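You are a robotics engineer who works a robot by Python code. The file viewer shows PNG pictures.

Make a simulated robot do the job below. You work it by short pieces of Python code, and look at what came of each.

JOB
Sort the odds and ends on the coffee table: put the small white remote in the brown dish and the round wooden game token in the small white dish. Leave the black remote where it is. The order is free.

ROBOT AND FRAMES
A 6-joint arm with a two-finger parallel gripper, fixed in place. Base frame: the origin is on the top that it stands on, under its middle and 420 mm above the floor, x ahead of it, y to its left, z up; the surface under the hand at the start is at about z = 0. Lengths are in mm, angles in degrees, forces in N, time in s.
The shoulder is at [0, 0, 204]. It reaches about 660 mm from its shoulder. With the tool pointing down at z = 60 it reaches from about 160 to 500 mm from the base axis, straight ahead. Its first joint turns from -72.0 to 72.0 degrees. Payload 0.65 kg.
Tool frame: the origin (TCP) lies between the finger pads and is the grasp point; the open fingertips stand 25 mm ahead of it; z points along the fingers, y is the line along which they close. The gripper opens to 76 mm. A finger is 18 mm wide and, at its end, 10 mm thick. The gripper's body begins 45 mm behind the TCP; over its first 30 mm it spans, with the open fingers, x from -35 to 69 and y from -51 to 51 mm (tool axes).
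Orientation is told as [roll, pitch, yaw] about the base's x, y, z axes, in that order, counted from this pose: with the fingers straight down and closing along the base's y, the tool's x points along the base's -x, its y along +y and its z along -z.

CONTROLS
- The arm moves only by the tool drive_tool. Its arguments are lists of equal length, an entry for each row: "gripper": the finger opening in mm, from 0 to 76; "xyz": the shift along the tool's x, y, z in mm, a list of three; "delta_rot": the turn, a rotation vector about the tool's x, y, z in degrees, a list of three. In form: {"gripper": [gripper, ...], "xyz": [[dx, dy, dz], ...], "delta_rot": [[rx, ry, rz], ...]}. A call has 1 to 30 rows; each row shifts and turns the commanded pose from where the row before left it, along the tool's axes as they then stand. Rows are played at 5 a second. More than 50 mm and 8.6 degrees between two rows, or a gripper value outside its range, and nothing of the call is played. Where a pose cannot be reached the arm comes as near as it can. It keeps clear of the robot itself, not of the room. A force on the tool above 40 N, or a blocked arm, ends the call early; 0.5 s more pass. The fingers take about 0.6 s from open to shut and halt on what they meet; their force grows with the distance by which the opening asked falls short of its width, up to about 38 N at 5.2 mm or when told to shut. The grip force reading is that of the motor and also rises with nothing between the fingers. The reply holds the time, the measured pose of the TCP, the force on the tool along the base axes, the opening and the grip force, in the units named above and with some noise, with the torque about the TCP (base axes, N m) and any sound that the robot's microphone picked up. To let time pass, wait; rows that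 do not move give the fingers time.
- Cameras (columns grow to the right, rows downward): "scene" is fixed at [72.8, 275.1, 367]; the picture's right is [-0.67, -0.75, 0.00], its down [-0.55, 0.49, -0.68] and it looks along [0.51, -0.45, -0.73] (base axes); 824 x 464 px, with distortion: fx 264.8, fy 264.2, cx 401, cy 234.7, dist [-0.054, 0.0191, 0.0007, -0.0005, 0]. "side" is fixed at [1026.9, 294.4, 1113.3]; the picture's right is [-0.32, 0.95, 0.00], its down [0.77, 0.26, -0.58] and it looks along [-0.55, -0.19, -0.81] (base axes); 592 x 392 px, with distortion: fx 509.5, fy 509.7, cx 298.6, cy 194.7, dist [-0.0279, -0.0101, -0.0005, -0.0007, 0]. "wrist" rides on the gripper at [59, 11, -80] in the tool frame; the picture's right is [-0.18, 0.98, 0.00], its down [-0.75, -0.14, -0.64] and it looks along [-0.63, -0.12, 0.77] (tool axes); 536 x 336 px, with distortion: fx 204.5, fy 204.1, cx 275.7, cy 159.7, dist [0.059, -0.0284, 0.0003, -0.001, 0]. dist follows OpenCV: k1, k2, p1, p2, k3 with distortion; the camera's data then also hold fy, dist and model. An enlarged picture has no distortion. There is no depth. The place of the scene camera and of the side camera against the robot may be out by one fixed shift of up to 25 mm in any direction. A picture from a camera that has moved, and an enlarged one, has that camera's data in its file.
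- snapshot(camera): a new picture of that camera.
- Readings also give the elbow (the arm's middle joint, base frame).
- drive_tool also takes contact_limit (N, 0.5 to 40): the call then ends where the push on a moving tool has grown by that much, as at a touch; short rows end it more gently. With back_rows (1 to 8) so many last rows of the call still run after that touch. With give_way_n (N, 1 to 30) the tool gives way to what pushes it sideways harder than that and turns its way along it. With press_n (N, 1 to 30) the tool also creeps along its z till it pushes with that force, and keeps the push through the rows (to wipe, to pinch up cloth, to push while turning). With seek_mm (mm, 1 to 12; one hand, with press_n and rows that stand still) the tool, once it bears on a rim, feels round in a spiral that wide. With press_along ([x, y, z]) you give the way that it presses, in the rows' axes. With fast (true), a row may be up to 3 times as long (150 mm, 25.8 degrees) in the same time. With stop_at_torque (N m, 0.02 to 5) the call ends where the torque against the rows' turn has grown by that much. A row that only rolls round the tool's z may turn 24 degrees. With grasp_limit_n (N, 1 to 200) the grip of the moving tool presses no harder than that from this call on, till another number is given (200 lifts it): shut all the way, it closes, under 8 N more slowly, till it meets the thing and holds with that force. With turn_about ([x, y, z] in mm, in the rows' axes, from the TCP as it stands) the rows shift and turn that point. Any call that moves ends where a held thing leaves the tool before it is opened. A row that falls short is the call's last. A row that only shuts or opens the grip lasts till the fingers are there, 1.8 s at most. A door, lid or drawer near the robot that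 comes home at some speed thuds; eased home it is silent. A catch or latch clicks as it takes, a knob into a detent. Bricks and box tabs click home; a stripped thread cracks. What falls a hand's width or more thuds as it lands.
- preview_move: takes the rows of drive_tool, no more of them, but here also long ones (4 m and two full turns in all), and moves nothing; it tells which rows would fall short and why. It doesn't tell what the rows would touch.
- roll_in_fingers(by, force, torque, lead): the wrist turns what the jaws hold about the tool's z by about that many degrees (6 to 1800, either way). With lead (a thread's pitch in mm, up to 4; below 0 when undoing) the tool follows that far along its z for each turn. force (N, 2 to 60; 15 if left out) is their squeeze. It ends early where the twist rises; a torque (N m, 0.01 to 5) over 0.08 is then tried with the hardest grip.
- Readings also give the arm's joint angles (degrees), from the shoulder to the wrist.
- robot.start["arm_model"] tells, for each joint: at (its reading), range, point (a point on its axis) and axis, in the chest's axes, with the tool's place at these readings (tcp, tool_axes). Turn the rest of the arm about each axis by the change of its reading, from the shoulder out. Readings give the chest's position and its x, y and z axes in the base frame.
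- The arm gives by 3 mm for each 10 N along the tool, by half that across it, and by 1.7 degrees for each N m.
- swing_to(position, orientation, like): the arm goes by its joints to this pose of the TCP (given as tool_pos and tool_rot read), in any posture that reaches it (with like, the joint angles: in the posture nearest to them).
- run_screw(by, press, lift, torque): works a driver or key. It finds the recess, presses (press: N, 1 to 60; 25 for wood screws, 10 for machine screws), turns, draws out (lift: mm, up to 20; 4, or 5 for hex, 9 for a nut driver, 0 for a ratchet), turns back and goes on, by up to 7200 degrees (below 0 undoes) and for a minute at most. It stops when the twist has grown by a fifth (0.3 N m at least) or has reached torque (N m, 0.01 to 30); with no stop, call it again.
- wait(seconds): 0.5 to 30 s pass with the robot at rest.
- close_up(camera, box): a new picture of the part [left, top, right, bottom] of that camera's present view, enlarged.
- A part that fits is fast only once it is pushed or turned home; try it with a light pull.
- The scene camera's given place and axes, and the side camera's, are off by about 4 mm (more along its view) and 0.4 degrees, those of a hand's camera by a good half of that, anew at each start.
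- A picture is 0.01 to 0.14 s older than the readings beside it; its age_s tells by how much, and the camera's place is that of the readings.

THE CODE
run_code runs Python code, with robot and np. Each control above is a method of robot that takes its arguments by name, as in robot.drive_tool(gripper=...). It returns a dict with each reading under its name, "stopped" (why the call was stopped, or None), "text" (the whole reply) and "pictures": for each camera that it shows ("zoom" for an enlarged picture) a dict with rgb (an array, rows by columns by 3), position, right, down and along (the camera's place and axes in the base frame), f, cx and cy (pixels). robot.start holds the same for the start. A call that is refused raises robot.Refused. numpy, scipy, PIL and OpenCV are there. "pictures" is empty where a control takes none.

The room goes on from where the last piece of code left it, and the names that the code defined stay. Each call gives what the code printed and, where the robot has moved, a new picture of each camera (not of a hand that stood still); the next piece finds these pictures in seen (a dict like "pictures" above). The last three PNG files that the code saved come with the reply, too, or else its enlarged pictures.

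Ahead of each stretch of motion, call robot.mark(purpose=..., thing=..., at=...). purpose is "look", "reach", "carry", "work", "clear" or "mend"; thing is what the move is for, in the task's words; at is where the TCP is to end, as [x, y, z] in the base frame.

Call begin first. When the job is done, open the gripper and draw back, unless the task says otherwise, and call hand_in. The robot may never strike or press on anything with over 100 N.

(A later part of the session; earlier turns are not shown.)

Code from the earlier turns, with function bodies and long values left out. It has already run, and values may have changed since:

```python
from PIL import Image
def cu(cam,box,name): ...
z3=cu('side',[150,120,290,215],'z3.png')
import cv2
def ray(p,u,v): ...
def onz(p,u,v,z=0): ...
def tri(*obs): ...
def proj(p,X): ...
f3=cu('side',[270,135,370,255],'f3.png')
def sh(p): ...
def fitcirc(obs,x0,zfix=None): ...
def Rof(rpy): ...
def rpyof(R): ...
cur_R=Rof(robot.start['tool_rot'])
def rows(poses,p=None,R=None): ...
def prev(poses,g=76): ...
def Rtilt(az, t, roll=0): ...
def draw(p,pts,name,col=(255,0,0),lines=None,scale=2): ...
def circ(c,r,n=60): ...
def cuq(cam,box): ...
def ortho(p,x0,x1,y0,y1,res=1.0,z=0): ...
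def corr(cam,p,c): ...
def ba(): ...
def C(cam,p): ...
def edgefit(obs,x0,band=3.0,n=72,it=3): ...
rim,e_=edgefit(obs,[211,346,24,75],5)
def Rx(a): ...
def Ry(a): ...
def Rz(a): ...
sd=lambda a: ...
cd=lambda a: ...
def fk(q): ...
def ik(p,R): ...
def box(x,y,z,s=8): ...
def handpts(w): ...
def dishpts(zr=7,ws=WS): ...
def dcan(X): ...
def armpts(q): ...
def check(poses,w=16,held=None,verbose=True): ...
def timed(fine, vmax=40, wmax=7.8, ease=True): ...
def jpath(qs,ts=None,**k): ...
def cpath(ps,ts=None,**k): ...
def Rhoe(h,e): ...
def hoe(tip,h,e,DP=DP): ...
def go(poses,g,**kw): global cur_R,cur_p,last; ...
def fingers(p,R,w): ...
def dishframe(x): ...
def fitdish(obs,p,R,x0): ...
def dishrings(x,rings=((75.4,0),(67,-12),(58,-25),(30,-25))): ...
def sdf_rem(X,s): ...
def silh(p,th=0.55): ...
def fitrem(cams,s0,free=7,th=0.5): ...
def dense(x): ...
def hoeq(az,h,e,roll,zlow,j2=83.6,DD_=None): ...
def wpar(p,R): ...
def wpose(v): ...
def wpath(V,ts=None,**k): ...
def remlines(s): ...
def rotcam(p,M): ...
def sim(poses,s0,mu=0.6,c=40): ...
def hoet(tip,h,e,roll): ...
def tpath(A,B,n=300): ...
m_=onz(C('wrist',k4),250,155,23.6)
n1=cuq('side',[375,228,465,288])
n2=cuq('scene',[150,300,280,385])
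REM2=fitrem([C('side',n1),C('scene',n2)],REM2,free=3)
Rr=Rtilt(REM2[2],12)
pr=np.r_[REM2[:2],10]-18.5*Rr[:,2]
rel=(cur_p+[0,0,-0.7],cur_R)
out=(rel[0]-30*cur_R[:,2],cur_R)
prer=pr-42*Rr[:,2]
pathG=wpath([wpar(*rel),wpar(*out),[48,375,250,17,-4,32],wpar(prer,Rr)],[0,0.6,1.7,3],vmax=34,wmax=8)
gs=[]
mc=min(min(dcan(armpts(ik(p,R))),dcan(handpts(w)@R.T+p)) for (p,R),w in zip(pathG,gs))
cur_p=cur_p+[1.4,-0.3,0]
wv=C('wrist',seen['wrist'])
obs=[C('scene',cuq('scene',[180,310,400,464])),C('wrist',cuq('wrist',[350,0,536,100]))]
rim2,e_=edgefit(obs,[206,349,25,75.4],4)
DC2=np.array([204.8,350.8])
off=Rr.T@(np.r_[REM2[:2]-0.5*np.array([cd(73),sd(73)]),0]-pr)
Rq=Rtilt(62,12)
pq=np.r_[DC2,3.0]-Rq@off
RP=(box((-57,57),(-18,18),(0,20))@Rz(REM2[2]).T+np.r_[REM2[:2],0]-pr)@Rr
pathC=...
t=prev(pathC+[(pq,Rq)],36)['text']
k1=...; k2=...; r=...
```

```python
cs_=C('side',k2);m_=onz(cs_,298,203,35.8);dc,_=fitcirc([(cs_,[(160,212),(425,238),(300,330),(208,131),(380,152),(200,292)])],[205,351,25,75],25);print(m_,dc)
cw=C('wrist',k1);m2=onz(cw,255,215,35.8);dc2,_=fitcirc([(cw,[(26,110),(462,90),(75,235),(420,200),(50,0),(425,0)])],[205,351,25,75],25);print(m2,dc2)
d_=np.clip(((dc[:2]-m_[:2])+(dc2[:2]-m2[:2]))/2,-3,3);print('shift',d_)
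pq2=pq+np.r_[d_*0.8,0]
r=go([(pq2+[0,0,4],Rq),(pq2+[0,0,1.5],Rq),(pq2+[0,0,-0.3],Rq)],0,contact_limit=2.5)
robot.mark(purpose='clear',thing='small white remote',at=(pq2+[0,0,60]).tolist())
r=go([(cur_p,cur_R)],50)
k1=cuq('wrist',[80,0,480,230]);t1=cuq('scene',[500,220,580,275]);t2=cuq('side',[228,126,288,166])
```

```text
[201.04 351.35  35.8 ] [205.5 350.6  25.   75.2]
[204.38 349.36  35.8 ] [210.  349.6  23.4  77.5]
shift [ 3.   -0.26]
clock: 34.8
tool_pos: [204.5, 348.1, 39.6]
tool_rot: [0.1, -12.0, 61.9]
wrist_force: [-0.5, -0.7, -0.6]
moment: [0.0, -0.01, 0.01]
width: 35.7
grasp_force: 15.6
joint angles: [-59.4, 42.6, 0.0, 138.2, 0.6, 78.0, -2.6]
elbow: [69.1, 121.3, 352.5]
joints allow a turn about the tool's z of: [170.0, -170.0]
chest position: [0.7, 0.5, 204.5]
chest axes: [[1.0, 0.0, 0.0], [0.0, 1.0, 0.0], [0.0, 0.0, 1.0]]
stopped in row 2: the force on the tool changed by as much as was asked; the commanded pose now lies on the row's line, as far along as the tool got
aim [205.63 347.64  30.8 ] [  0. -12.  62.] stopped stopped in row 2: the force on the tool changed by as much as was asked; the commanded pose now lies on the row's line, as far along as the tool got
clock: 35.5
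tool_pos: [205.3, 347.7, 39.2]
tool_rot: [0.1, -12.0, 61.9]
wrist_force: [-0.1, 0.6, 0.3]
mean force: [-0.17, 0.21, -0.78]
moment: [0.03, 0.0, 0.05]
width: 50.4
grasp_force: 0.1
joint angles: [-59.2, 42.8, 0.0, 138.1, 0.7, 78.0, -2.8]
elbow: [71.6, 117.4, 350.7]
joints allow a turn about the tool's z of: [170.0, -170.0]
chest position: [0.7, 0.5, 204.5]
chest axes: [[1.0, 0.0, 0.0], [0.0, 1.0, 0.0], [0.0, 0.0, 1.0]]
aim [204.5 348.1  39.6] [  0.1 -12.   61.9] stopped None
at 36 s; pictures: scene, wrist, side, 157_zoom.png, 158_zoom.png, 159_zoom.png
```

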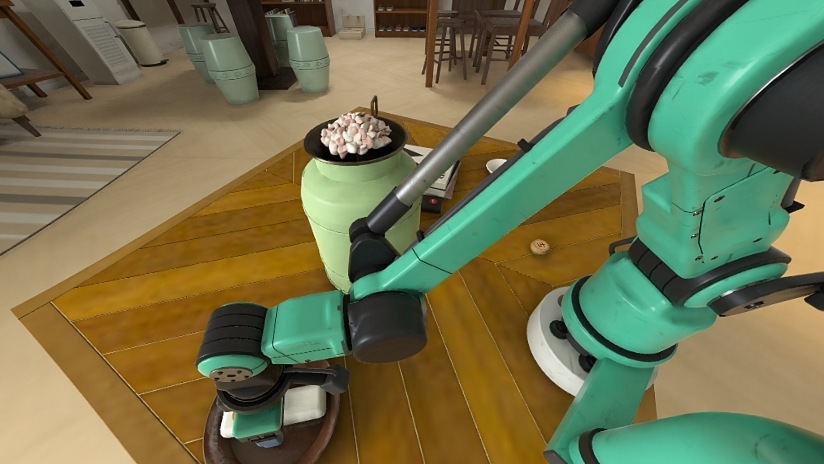

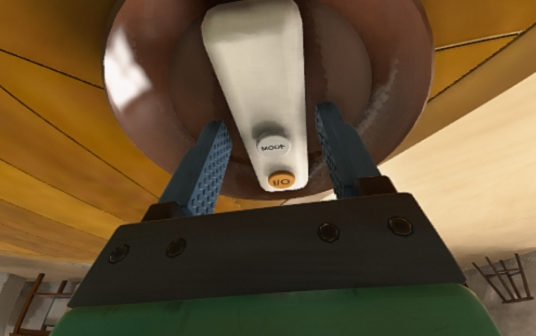

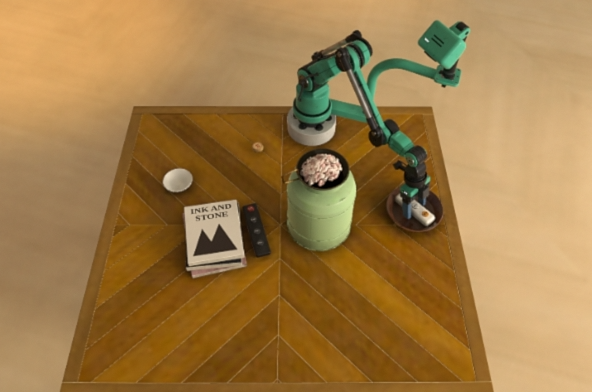

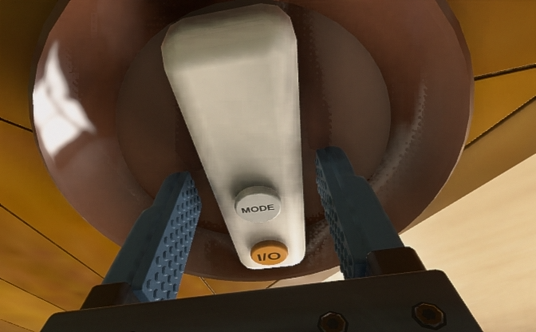

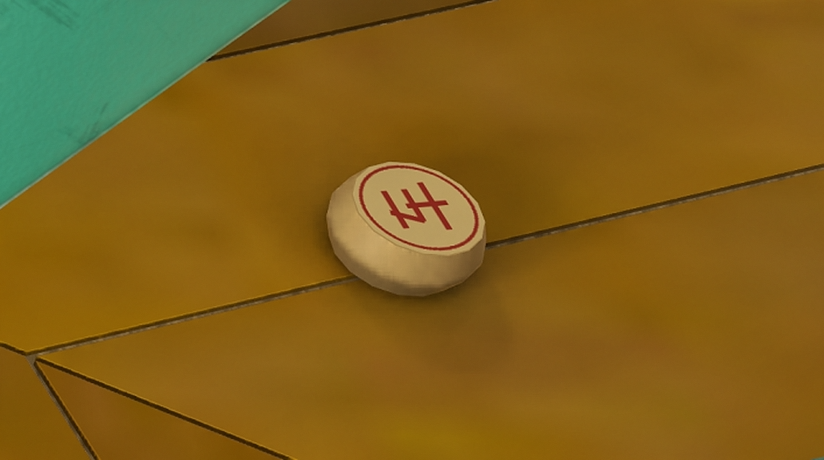

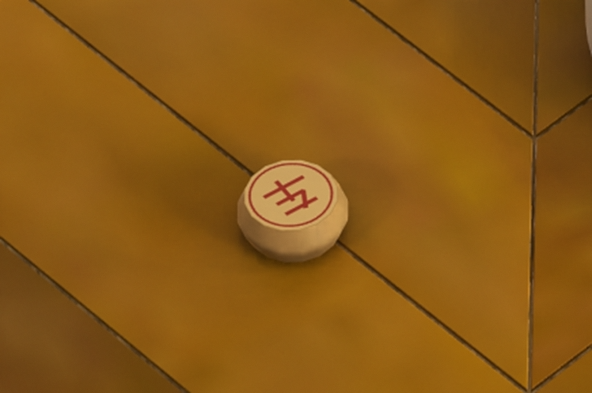

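```python
cur_p=np.array([205.6,347.6,39.3]);cur_R=Rq
TK,e_=tri((C('scene',t1),419,208),(C('side',t2),290.5,195));print(TK,e_)
print('dia',np.linalg.norm(onz(C('side',t2),237,212,7)-onz(C('side',t2),349,208,7)))
azT=np.degrees(np.arctan2(TK[1],TK[0]))
for tl in (-18,-20,-22,-24):
    Rt=Rtilt(azT,tl);pt=np.r_[TK[:2],7]-22.7*Rt[:,2]
    pre_t=pt-45*Rt[:,2]
    V=[wpar(cur_p,cur_R),wpar(cur_p+[-8,-14,42],cur_R),[50,290,305,0,2,51],[21,218,320,0,13,21],[-15,235,285,0,18,-15],wpar(pre_t,Rt)]
    pathT=wpath(V,[0,0.5,1.5,2.5,3.5,4.5],vmax=42,wmax=8.2)
    print(tl,pt,ik(pt,Rt),(handpts(44)@Rt.T+pt)[:,2].min(),prev(pathT+[(pt,Rt)],48)['text'])
    check(pathT+[(pt,Rt)],50,None,tl==-22)
```

```text
[ 128.9 -123.4   13.8] [0.6, 0.6]
dia 33.221818489199606
-18 [ 133.97 -128.25   28.59] [-43.75  27.47 167.14  -0.   108.    -0.  ] 2.0314170631466197 every row is in reach
min arm-can, hand-can, hand z, [held-can, held z, held-cam] [56.9 19.   2. ] rows 20
-20 [ 134.51 -128.77   28.33] [-43.75  28.99 166.69   0.   110.    -0.  ] 1.7605256822613953 every row is in reach
min arm-can, hand-can, hand z, [held-can, held z, held-cam] [56.9 19.   1.8] rows 20
-22 [ 135.04 -129.28   28.05] [-43.75  30.55 166.27  -0.   112.    -0.  ] 1.496017793753179 every row is in reach
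[204. 344.  52.] [ 59.  39. 136.   1.  78.  -3.] [ 87.3 108.9  26.1]
[199. 336.  77.] [ 59.  32. 132.   1.  78.  -3.] [ 94.3 103.9  50.9]
[192. 307. 104.] [ 58.  22. 127.   0.  81.  -3.] [101.5  87.1  78.4]
[189. 272. 122.] [ 55.  15. 123.   0.  85.  -2.] [96.9 66.1 96.1]
[185. 234. 135.] [ 52.   7. 120.  -0.  90.  -1.] [ 97.1  47.5 110.1]
[181. 194. 143.] [ 47.   0. 118.  -0.  94.  -1.] [ 80.2  27.2 117.7]
[178. 154. 149.] [ 41.  -7. 116.  -0.  97.  -0.] [ 63.3  19.  123. ]
[173. 115. 154.] [ 34. -14. 114.  -0. 100.  -0.] [ 56.9  23.9 127.5]
[168.  83. 157.] [ 26. -19. 112.  -0. 102.  -0.] [ 63.   29.6 130.6]
[170.  58. 158.] [ 19. -20. 111.   0. 103.   0.] [ 66.9  35.6 131.9]
[175.  34. 155.] [ 11. -19. 113.   0. 105.   0.] [ 64.2  37.7 128.7]
[178.  10. 149.] [  3. -16. 116.   0. 106.   0.] [ 70.8  49.1 122.1]
[180. -15. 140.] [ -5. -13. 120.   0. 107.   0.] [ 86.1  59.7 113.4]
[179. -40. 130.] [-12.  -9. 124.   0. 108.   0.] [110.6  77.9 103.8]
[174. -64. 120.] [-20.  -5. 129.  -0. 109.  -0.] [142.1 103.3  93.1]
[167. -90. 106.] [-28.   1. 135.   0. 110.   0.] [159.9 133.8  79.7]
[ 159. -115.   90.] [-36.   9. 142.  -0. 111.  -0.] [175.4 161.9  63.1]
[ 151. -132.   77.] [-41.  15. 146.  -0. 112.   0.] [187.9 180.5  50.2]
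[ 147. -141.   70.] [-44.  18. 149.  -0. 112.  -0.] [193.7 190.2  43.2]
[ 135. -129.   28.] [-44.  31. 166.  -0. 112.  -0.] [192.3 187.2   1.5]
min arm-can, hand-can, hand z, [held-can, held z, held-cam] [56.9 19.   1.5] rows 20
-24 [ 135.57 -129.78   27.74] [-43.75  32.14 165.88   0.   114.     0.  ] 1.238215659739815 every row is in reach
min arm-can, hand-can, hand z, [held-can, held z, held-cam] [56.9 19.1  1.2] rows 20
at 36 s; pictures: scene, wrist, side
```

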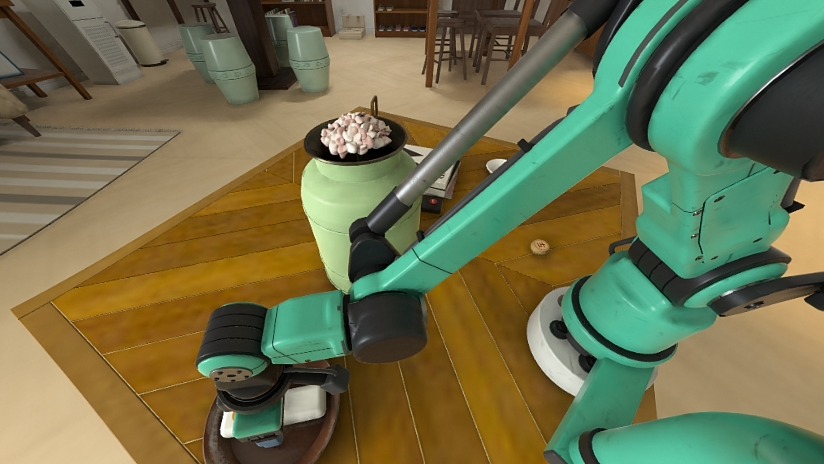

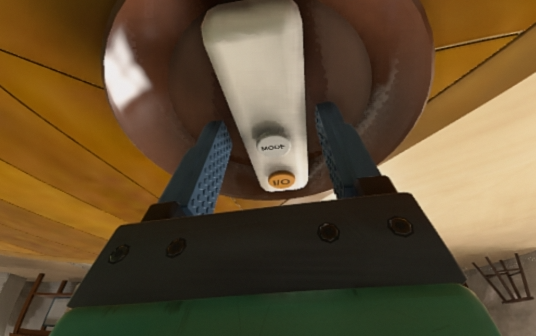

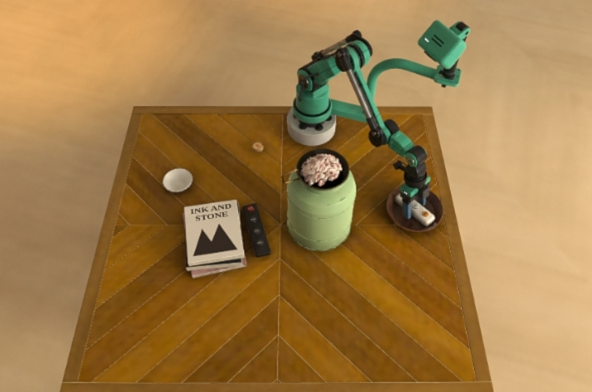

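```python
Rt=Rtilt(azT,-21);pt=np.r_[TK[:2],7]-22.2*Rt[:,2];pre_t=pt-36*Rt[:,2]
V=[wpar(cur_p,cur_R),wpar(cur_p+[-6,-11,42],cur_R),[51,275,308,0,4,52],[21,214,322,0,14,21],[-15,235,285,0,18,-15],wpar(pre_t,Rt)]
pathT=wpath(V,[0,0.5,1.5,2.5,3.5,4.5],vmax=40,wmax=8.0)
check(pathT+[(pt,Rt)],50,None,False);t=prev(pathT+[(pt,Rt)],50)['text'];print(t,ik(pt,Rt))
if t.startswith('every'):
    robot.mark(purpose='reach',thing='round wooden game token',at=pt.tolist())
    go(pathT,50)
    k1=cuq('wrist',[180,30,380,200]);k3=cuq('scene',[180,310,400,464]);k2=cuq('side',[370,178,460,240])
```

```text
min arm-can, hand-can, hand z, [held-can, held z, held-cam] [64.5 32.4  1.2] rows 21
every row is in reach [-43.75  29.94 166.68  -0.   111.    -0.  ]
clock: 39.9
tool_pos: [142.1, -136.9, 60.7]
tool_rot: [0.2, 20.9, -43.6]
wrist_force: [0.3, -0.6, -0.8]
moment: [0.01, 0.01, -0.03]
width: 50.4
grasp_force: 0.0
joint angles: [44.1, 18.9, 0.0, 152.9, 0.2, 110.9, -0.3]
elbow: [44.9, -46.0, 393.2]
joints allow a turn about the tool's z of: [170.0, -170.0]
chest position: [0.7, 0.5, 204.5]
chest axes: [[1.0, 0.0, 0.0], [0.0, 1.0, 0.0], [0.0, 0.0, 1.0]]
aim [ 143.97 -137.82   61.33] [  0.    21.   -43.75] stopped None
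at 40 s; pictures: scene, wrist, side, 168_zoom.png, 169_zoom.png, 170_zoom.png
```

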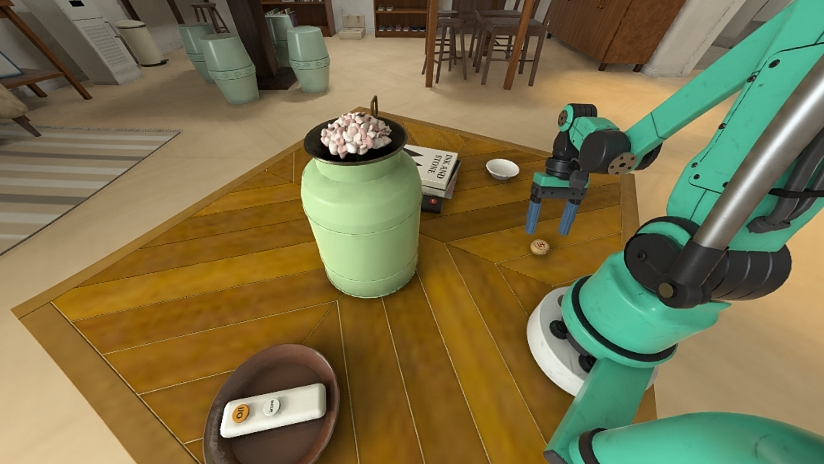

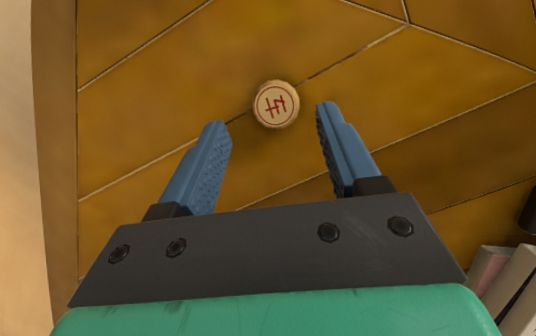

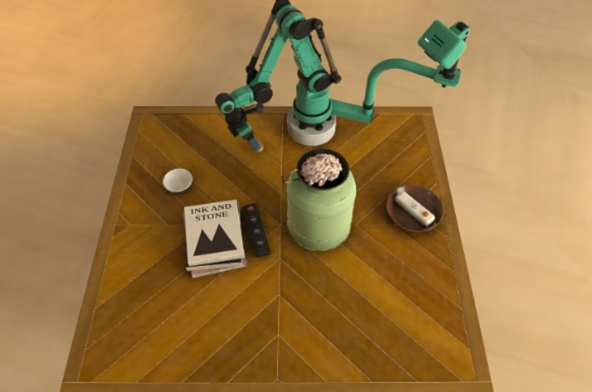

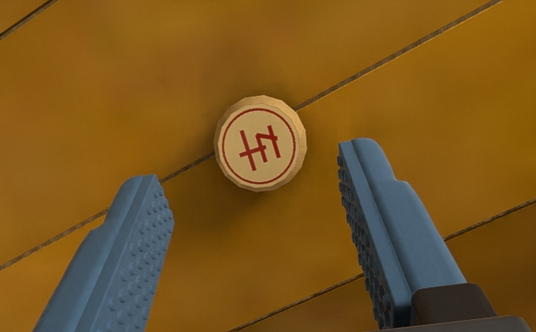

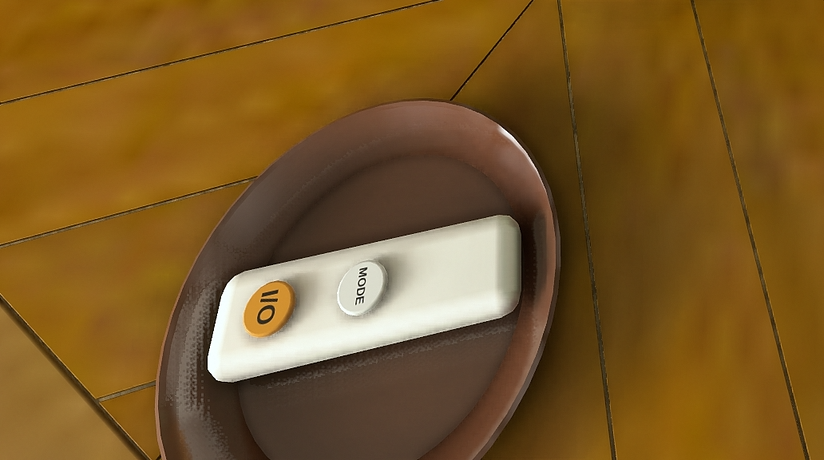

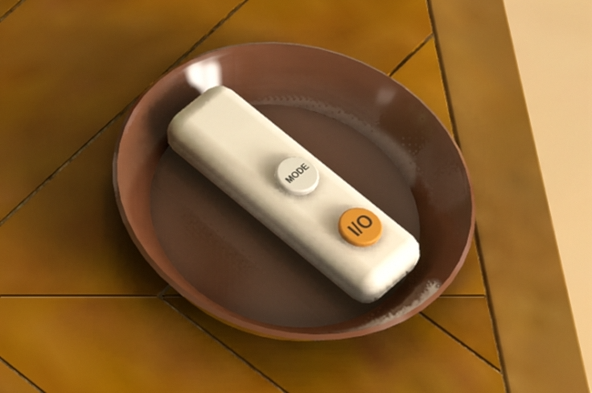

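```python
print('MODE',tri((C('side',k2),297,174),(C('scene',k3),360,288)),'IO',tri((C('side',k2),360,226),(C('scene',k3),267,308)))
tw=onz(C('wrist',k1),259,147,13.8);print('token by wrist',tw)
d_=np.clip((tw-TK)[:2],-4,4)*0.5;pt2=pt+np.r_[d_,0];print(ik(pt2,Rt))
if ik(pt2,Rt)[2]>167: pt2=pt
r=go([(pt2-20*Rt[:,2],Rt),(pt2-6*Rt[:,2],Rt)],50)
r=go([(pt2-2.5*Rt[:,2],Rt),(pt2,Rt)],50,contact_limit=4)
if r['stopped'] is None:
    go([(pt2,Rt)],0,grasp_limit_n=13)
k1=cuq('wrist',[180,50,380,220]);t1=cuq('scene',[490,205,590,275]);e1=cuq('scene',[470,150,535,192])
```

```text
MODE (array([204.1, 352.2,  33.3]), [0.6, 0.6]) IO (array([221.4, 381.6,  33.4]), [0.5, 0.5])
token by wrist [ 130.19 -122.73   13.8 ]
[-43.59  29.96 166.63   0.06 111.     0.17]
clock: 40.7
tool_pos: [135.4, -128.5, 33.9]
tool_rot: [0.1, 20.9, -43.6]
wrist_force: [-0.1, -0.2, 0.4]
moment: [0.01, -0.01, -0.03]
width: 50.4
grasp_force: 0.1
joint angles: [43.9, 27.8, 0.0, 164.8, 0.1, 110.9, -0.2]
elbow: [67.3, -61.5, 384.9]
joints allow a turn about the tool's z of: [170.0, -170.0]
chest position: [0.7, 0.5, 204.5]
chest axes: [[1.0, 0.0, 0.0], [0.0, 1.0, 0.0], [0.0, 0.0, 1.0]]
aim [ 136.85 -130.05   33.33] [  0.    21.   -43.75] stopped None
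clock: 41.6
tool_pos: [133.7, -127.1, 28.6]
tool_rot: [0.1, 20.9, -43.6]
wrist_force: [0.4, -0.4, 0.0]
moment: [0.02, -0.03, 0.02]
width: 50.4
grasp_force: 0.0
joint angles: [43.9, 29.5, 0.0, 166.8, 0.1, 110.9, -0.3]
elbow: [72.4, -66.2, 378.9]
joints allow a turn about the tool's z of: [170.0, -170.0]
chest position: [0.7, 0.5, 204.5]
chest axes: [[1.0, 0.0, 0.0], [0.0, 1.0, 0.0], [0.0, 0.0, 1.0]]
aim [ 135.29 -128.57   27.73] [  0.    21.   -43.75] stopped None
clock: 43.5
tool_pos: [133.9, -127.3, 28.5]
tool_rot: [0.2, 21.3, -43.8]
wrist_force: [0.0, 0.3, -0.7]
mean force: [-0.18, -0.09, -0.03]
moment: [-0.01, -0.02, -0.03]
width: 32.1
grasp_force: 10.4
joint angles: [43.9, 29.9, 0.0, 166.8, 0.1, 111.3, -0.2]
elbow: [68.8, -70.2, 377.5]
joints allow a turn about the tool's z of: [170.0, -170.0]
chest position: [0.7, 0.5, 204.5]
chest axes: [[1.0, 0.0, 0.0], [0.0, 1.0, 0.0], [0.0, 0.0, 1.0]]
aim [ 135.29 -128.57   27.73] [  0.    21.   -43.75] stopped None
at 43 s; pictures: scene, wrist, side, 175_zoom.png, 176_zoom.png, 177_zoom.png
```

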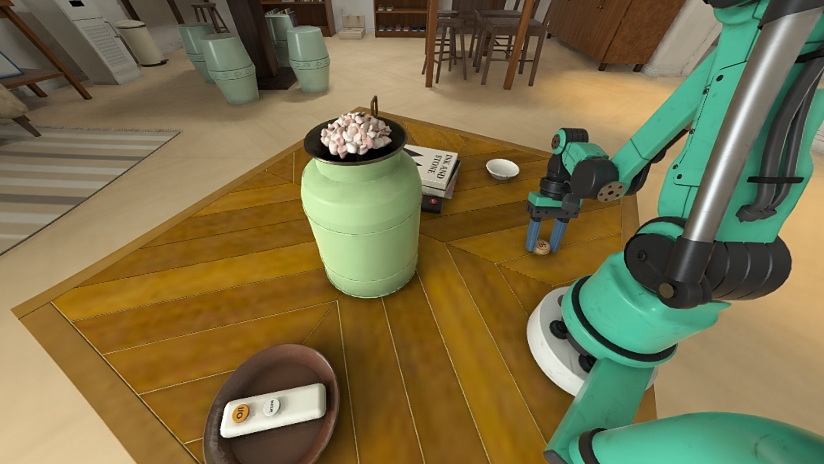

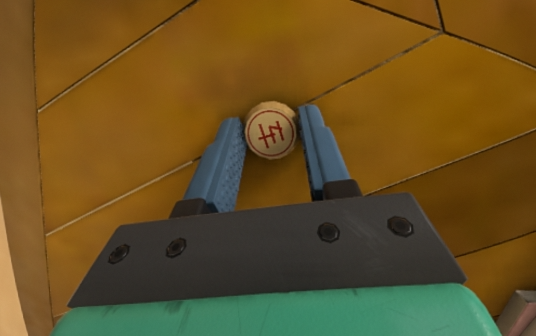

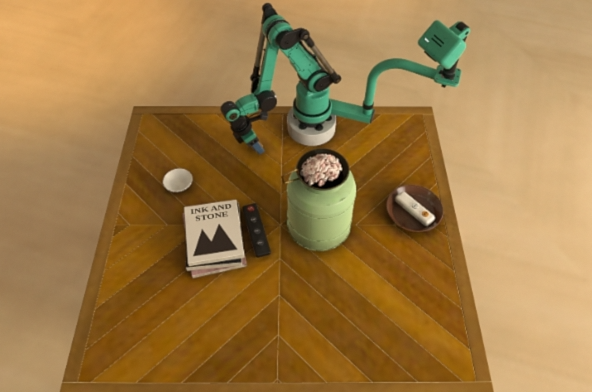

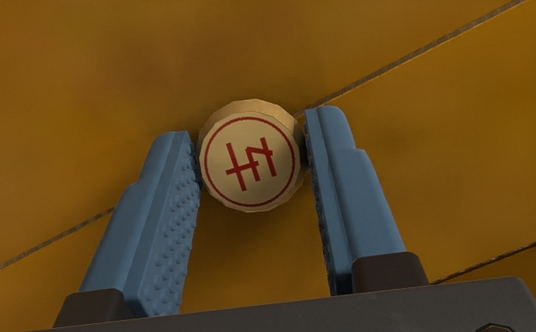

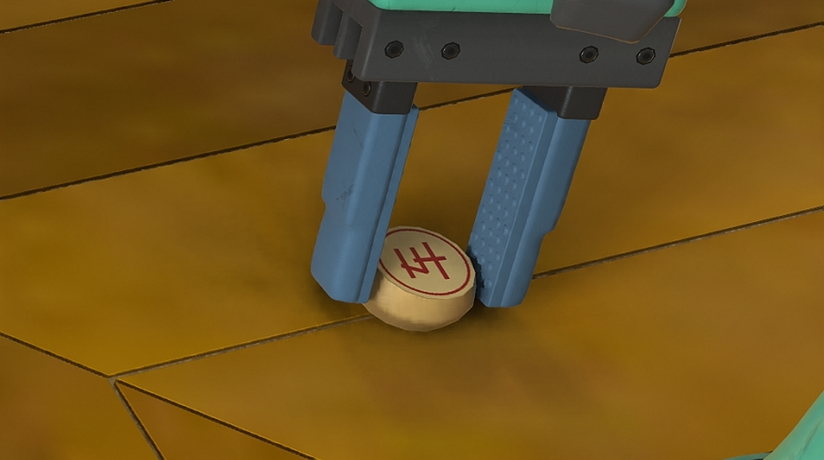

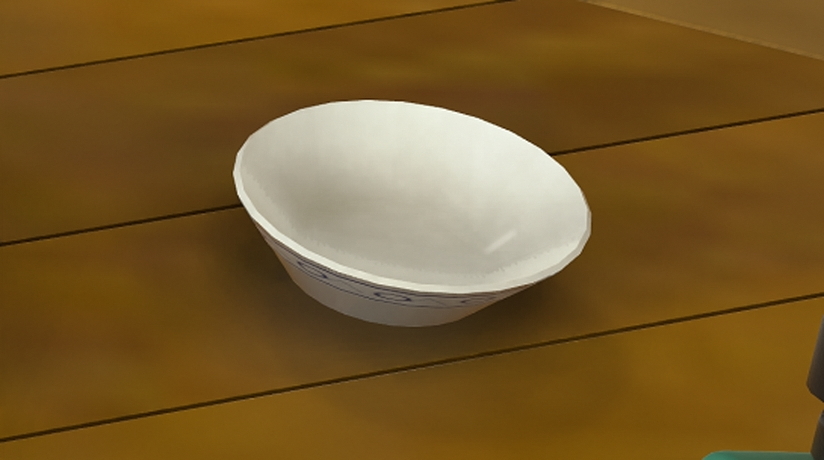

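```python
WD=np.array([320.4,-282.5]);azW=np.degrees(np.arctan2(WD[1],WD[0]))
print('foot',fitcirc([(C('scene',e1),[(300,290),(345,316),(410,327),(460,318)])],[320,-282,0,25],0))
Rw=Rtilt(azW,-19);pw_=np.r_[WD,15.5]-22.7*Rw[:,2];print(pw_,ik(pw_,Rw))
pathW=cpath([(pt2,Rt),(pt2+[16,-15,28],Rt),((pt2+pw_)/2+[0,0,50],Rtilt(-42.5,-20)),(pw_+[-12,10,34],Rw),(pw_+[0,0,15],Rw)],[0,0.7,2,3.2,3.8],vmax=34)
check(pathW,32);t=prev(pathW+[(pw_,Rw)],32)['text'];print(t)
if t.startswith('every'):
    robot.mark(purpose='carry',thing='round wooden game token',at=pw_.tolist())
    go(pathW,0)
    k1=cuq('wrist',[170,40,380,210]);e1=cuq('scene',[465,140,540,192]);k2=cuq('side',[140,150,215,205])
```

```text
foot (array([ 320.2, -281.6,   -3.3,   23.5]), array([-0. ,  0.1, -0.1,  0. ]))
[ 325.94 -287.39   36.96] [-41.4   77.85 105.12   0.   109.     0.  ]
[ 138. -132.   37.] [-44.  27. 162.   0. 111.   0.] [192.  187.2  10.5]
[ 148. -141.   53.] [-44.  23. 155.   0. 111.   0.] [192.  189.4  26. ]
[ 169. -158.   67.] [-43.  23. 146.   0. 111.   0.] [192.6 194.7  40.2]
[ 192. -177.   76.] [-43.  26. 139.   0. 111.   0.] [195.3 199.1  49.1]
[ 216. -196.   81.] [-42.  31. 134.   0. 110.   0.] [200.6 205.1  54.6]
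[ 239. -215.   82.] [-42.  38. 128.   0. 110.   0.] [208.2 214.3  55.6]
[ 263. -235.   81.] [-42.  45. 123.   0. 110.   0.] [215.  226.5  54. ]
[ 287. -255.   78.] [-42.  53. 117.   0. 109.   0.] [207.3 241.   51.1]
[ 310. -274.   73.] [-41.  63. 109.  -0. 109.  -0.] [198.3 257.3  46. ]
[ 323. -285.   61.] [-41.  72. 104.  -0. 109.  -0.] [187.1 267.2  34.7]
[ 326. -287.   52.] [-41.  76. 103.   0. 109.   0.] [183.7 269.5  25.4]
min arm-can, hand-can, hand z, [held-can, held z, held-cam] [183.7 187.2  10.5] rows 11
every row is in reach
clock: 46.1
tool_pos: [323.5, -288.2, 49.6]
tool_rot: [0.2, 19.2, -41.8]
wrist_force: [-0.1, -0.8, 0.4]
moment: [0.01, 0.0, -0.02]
width: 32.1
grasp_force: 10.2
joint angles: [41.8, 75.6, 0.0, 103.7, 0.2, 109.3, 0.1]
elbow: [143.4, -130.1, 254.1]
joints allow a turn about the tool's z of: [170.0, -170.0]
chest position: [0.7, 0.5, 204.5]
chest axes: [[1.0, 0.0, 0.0], [0.0, 1.0, 0.0], [0.0, 0.0, 1.0]]
aim [ 325.94 -287.39   51.96] [ -0.   19.  -41.4] stopped None
at 46 s; pictures: scene, wrist, side, 181_zoom.png, 182_zoom.png, 183_zoom.png
```

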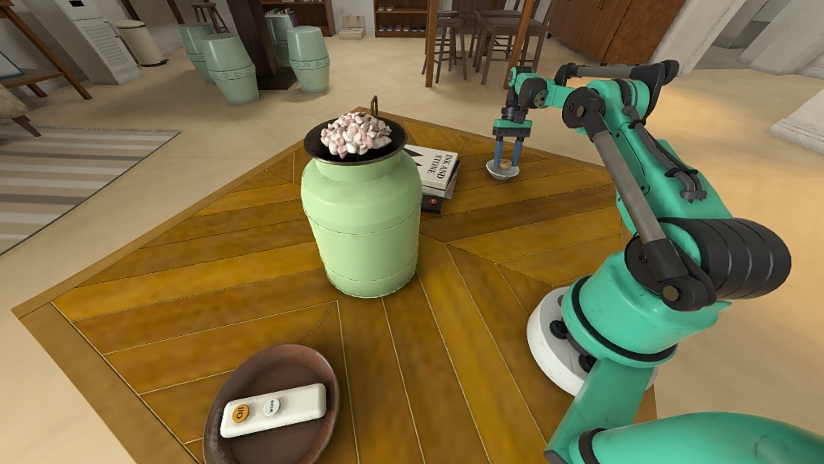

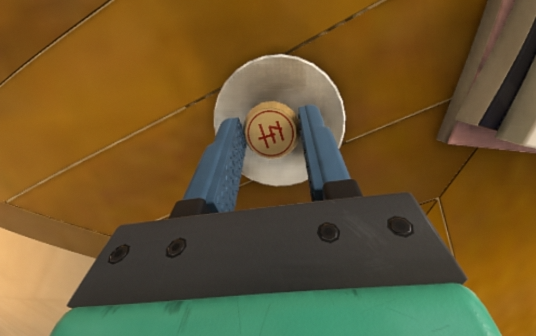

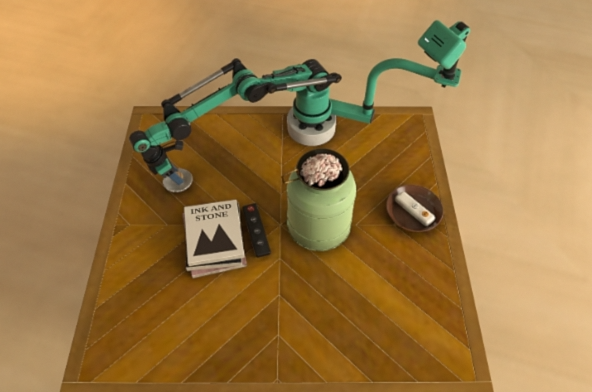

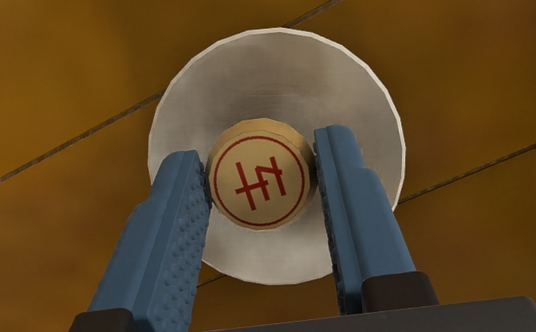

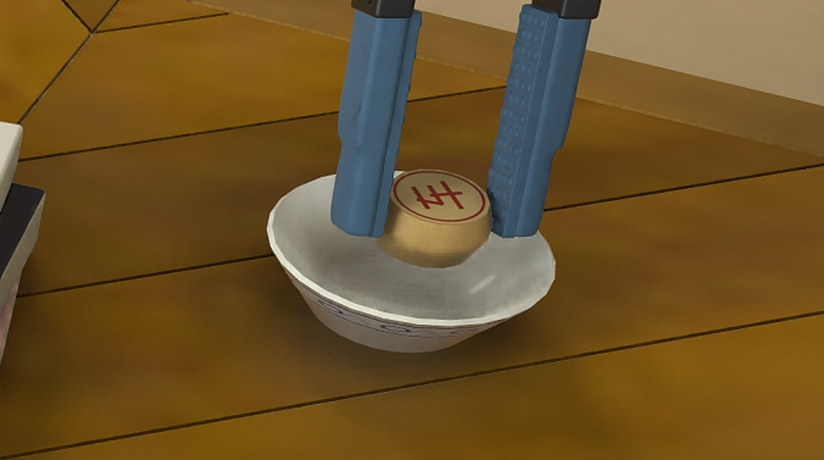

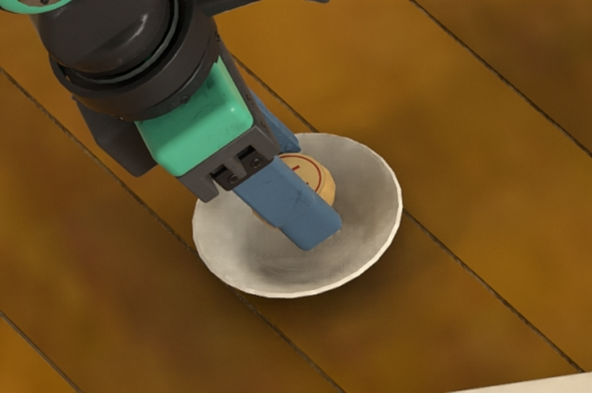

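```python
cw=C('wrist',k1);dc,_=fitcirc([(cw,[(148,155),(280,27),(406,150),(275,285),(185,63),(370,65)])],[320,-282,20,40],20);tk=onz(cw,258,183,35.3)
tk2=onz(C('scene',e1),441,195,35.3)
print(dc,tk,tk2)
d_=np.clip(0.65*(dc[:2]-tk[:2])+0.35*(WD-tk2[:2]),-5,5);print(d_)
pw2=pw_+np.r_[d_,0]
r=go([(pw2+[0,0,10],Rw),(pw2+[0,0,5],Rw),(pw2+[0,0,2.5],Rw),(pw2+[0,0,0.5],Rw)],0,contact_limit=2.5)
k1=cuq('wrist',[170,40,380,210]);e1=cuq('scene',[465,140,540,192])
```

```text
[ 320.4 -282.2   20.    40.2] [ 317.47 -285.04   35.3 ] [ 318.04 -287.47   35.3 ]
[2.73 3.58]
clock: 47.8
tool_pos: [325.8, -283.1, 37.4]
tool_rot: [0.3, 19.2, -41.4]
wrist_force: [0.4, -0.3, 1.4]
moment: [0.03, -0.01, -0.04]
width: 32.0
grasp_force: 11.0
joint angles: [41.2, 77.0, 0.0, 106.0, 0.5, 109.3, 0.4]
elbow: [148.4, -130.0, 247.8]
joints allow a turn about the tool's z of: [170.0, -170.0]
chest position: [0.7, 0.5, 204.5]
chest axes: [[1.0, 0.0, 0.0], [0.0, 1.0, 0.0], [0.0, 0.0, 1.0]]
stopped in row 4: the force on the tool changed by as much as was asked; the commanded pose now lies on the row's line, as far along as the tool got
aim [ 328.67 -283.8    37.46] [  0.   19.  -41.4] stopped stopped in row 4: the force on the tool changed by as much as was asked; the commanded pose now lies on the row's line, as far along as the tool got
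at 48 s; pictures: scene, wrist, side, 186_zoom.png, 187_zoom.png
```

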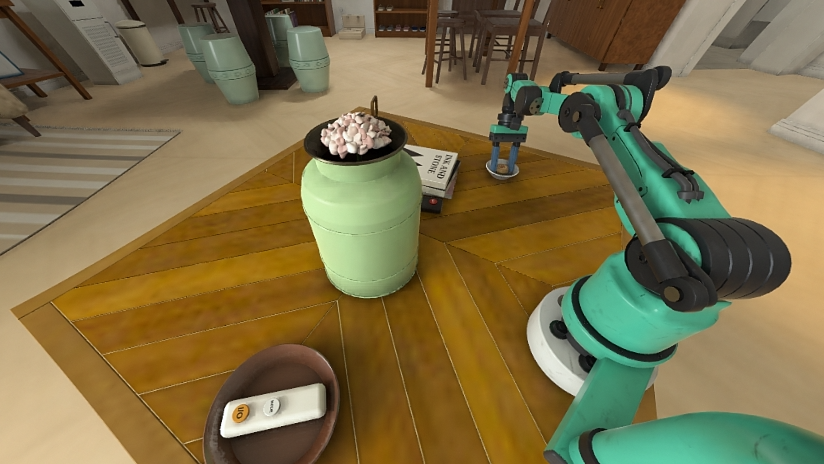

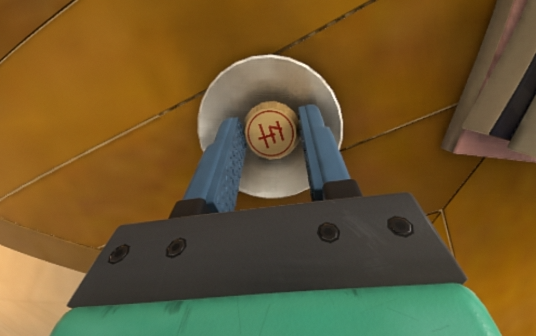

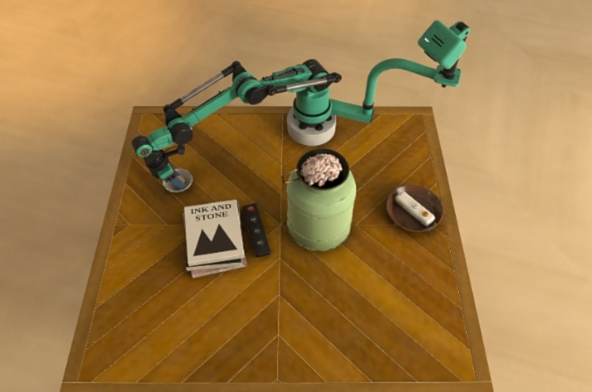

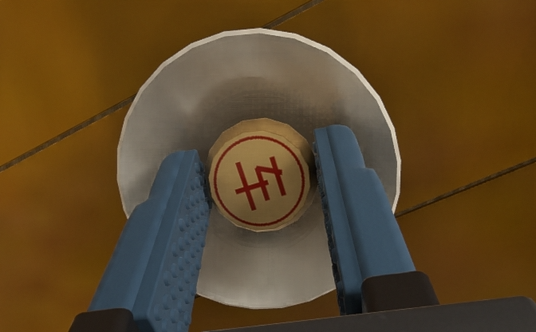

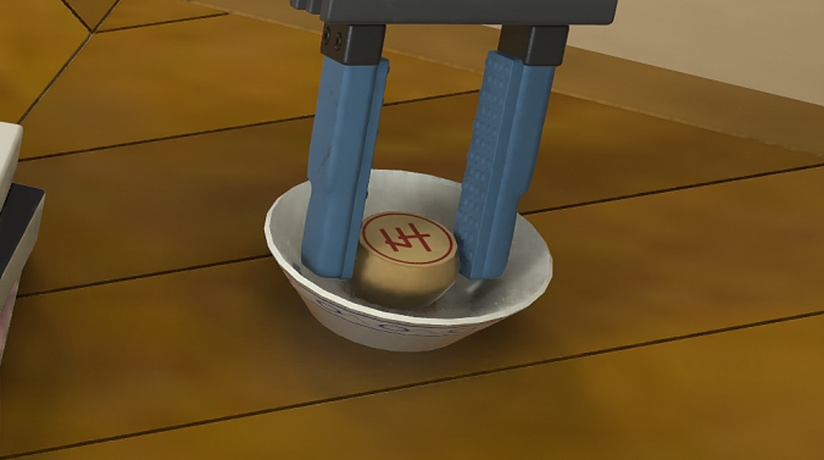

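```python
p0,R0_=cur_p.copy(),cur_R.copy()
endp=p0+[-35,30,115];endR=Rtilt(azW,-8)
robot.mark(purpose='clear',thing='round wooden game token',at=endp.tolist())
r=go([(p0+[0,0,2],R0_),(p0+[0,0,2],R0_),(p0+[0,0,2],R0_)],37)
if r['width']>35:
    pathE=cpath([(cur_p,cur_R),(p0+[0,0,40],R0_),(endp,endR)],[0,1,2.5],vmax=32)
    gs=[float(np.interp(p[2]-p0[2],[25,95],[37,76])) for p,R in pathE]
    t=prev(pathE,50)['text'];print(t)
    if t.startswith('every'): go(pathE,gs)
e1=cuq('scene',[465,140,540,192]);e2=cuq('side',[140,130,460,300]);e3=cuq('scene',[180,310,400,464])
```

```text
clock: 48.4
tool_pos: [325.7, -283.2, 38.8]
tool_rot: [0.3, 19.2, -41.4]
wrist_force: [0.5, 0.3, 1.0]
mean force: [-0.47, 0.22, 0.26]
moment: [0.04, -0.02, -0.01]
width: 36.8
grasp_force: 0.1
joint angles: [41.2, 76.7, 0.0, 105.7, 0.5, 109.3, 0.3]
elbow: [144.3, -128.0, 252.3]
joints allow a turn about the tool's z of: [170.0, -170.0]
chest position: [0.7, 0.5, 204.5]
chest axes: [[1.0, 0.0, 0.0], [0.0, 1.0, 0.0], [0.0, 0.0, 1.0]]
aim [ 325.8 -283.1   39.4] [  0.3  19.2 -41.4] stopped None
every row is in reach
clock: 50.0
tool_pos: [292.0, -252.3, 152.1]
tool_rot: [-0.1, 7.9, -41.4]
wrist_force: [0.1, -0.5, 0.2]
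moment: [0.0, 0.0, -0.01]
width: 73.8
grasp_force: 0.1
joint angles: [40.9, 35.3, 0.0, 104.7, 0.0, 98.0, 0.6]
elbow: [90.3, -74.3, 369.2]
joints allow a turn about the tool's z of: [170.0, -170.0]
chest position: [0.7, 0.5, 204.5]
chest axes: [[1.0, 0.0, 0.0], [0.0, 1.0, 0.0], [0.0, 0.0, 1.0]]
aim [ 290.8 -253.1  152.4] [  0.    8.  -41.4] stopped None
at 50 s; pictures: scene, wrist, side, 192_zoom.png, 193_zoom.png, 194_zoom.png
```

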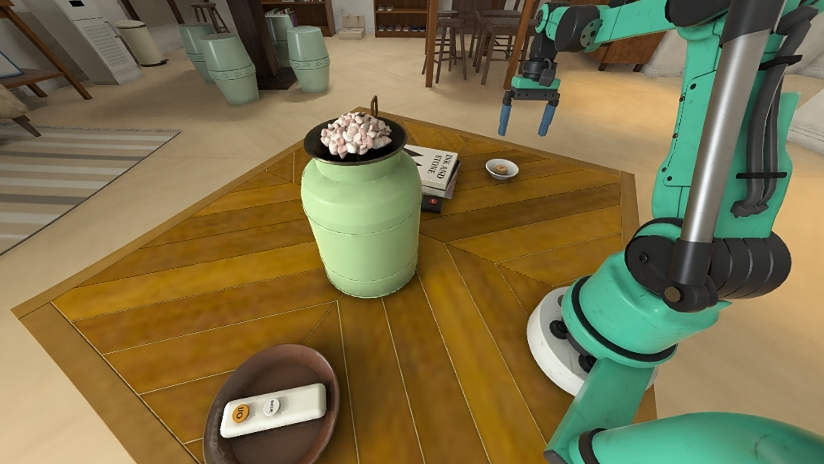

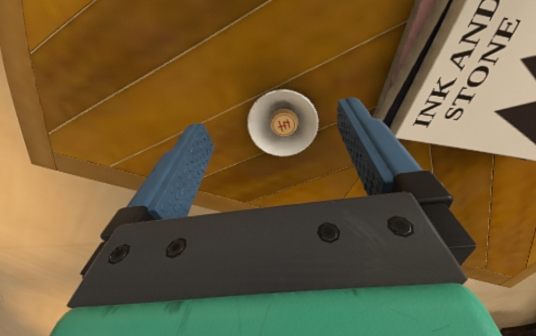

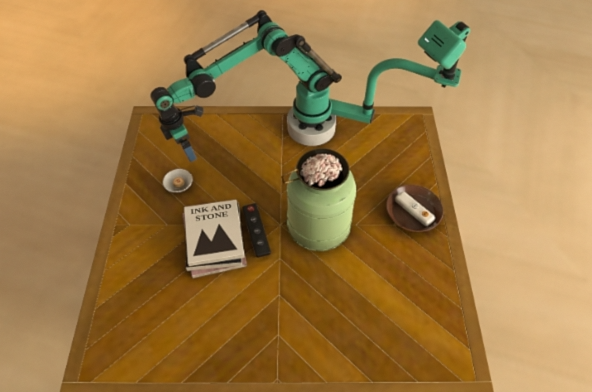

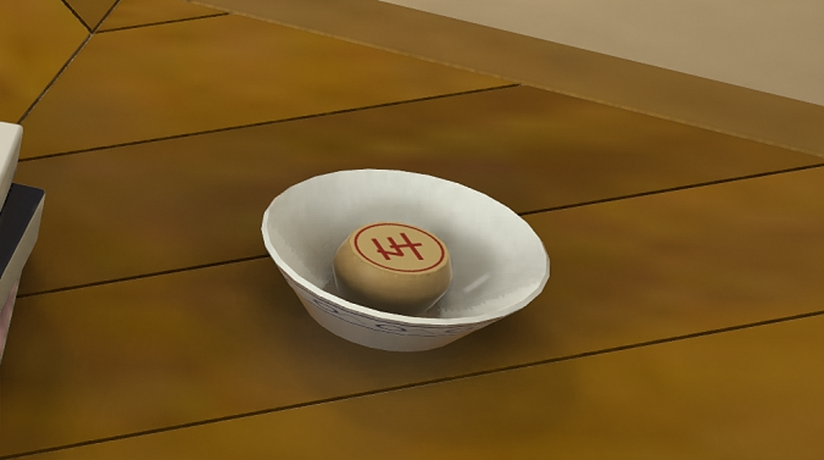

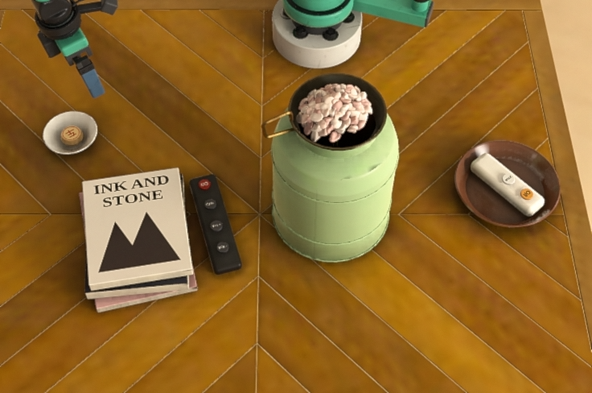

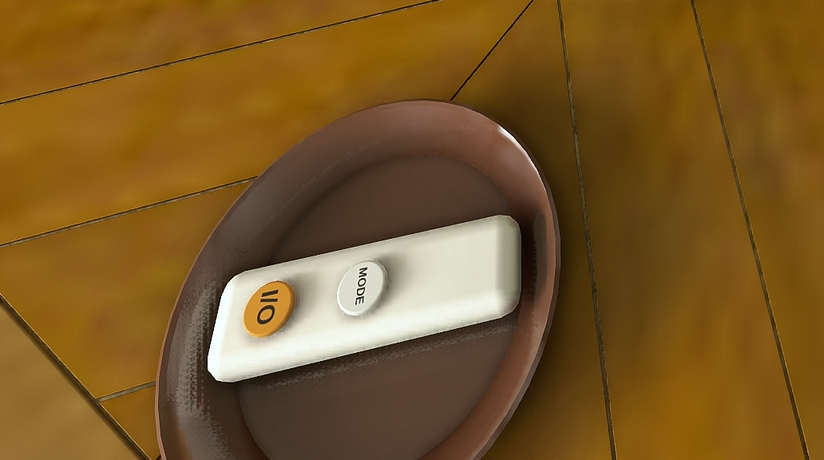

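```python
rim3,_=edgefit([C('side',cuq('side',[370,178,460,240])),C('scene',e3)],[204,353,25,75.4],4);print('brown dish moved',np.linalg.norm(rim3[:2]-rim[:2]),rim3)
f3b=cuq('side',[270,135,370,255]);z3b=cuq('side',[150,120,290,215])
Image.fromarray(np.vstack([np.hstack([a['rgb'],b['rgb'],np.clip(cv2.absdiff(a['rgb'],b['rgb']).astype(int)*4,0,255).astype(np.uint8)]) for a,b in ((f3,f3b),(z3,z3b))])).save('cmp.png')
```

```text
brown dish moved 4.956224051985837 [204.51 352.07  24.85  75.3 ]
at 50 s; pictures: cmp.png
```

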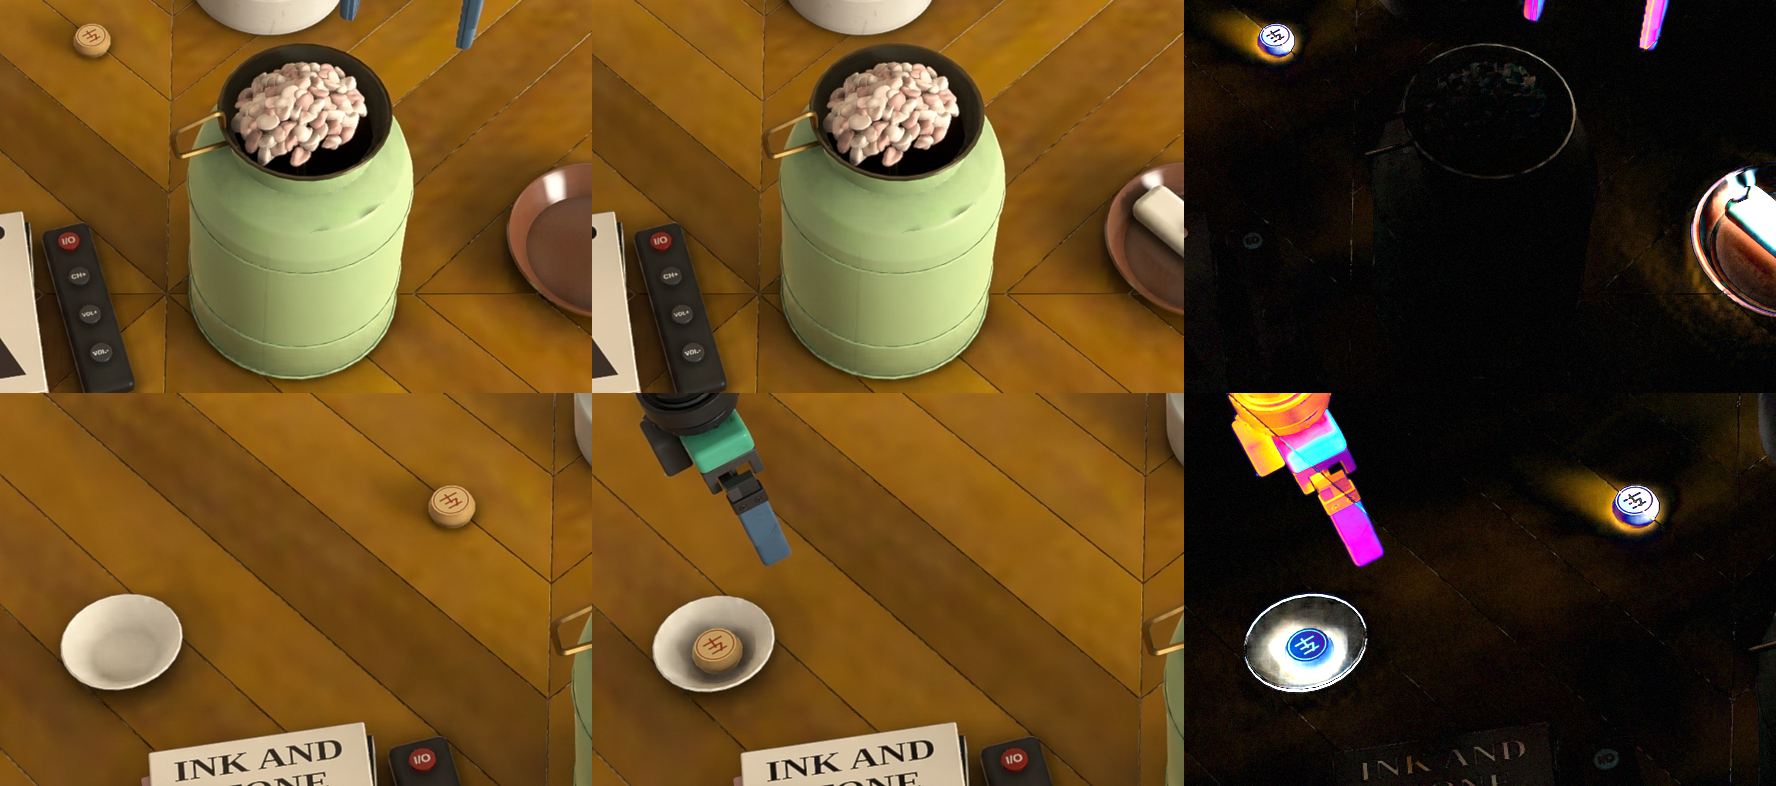

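Request:
hand_in()

```text
Handed in.
```

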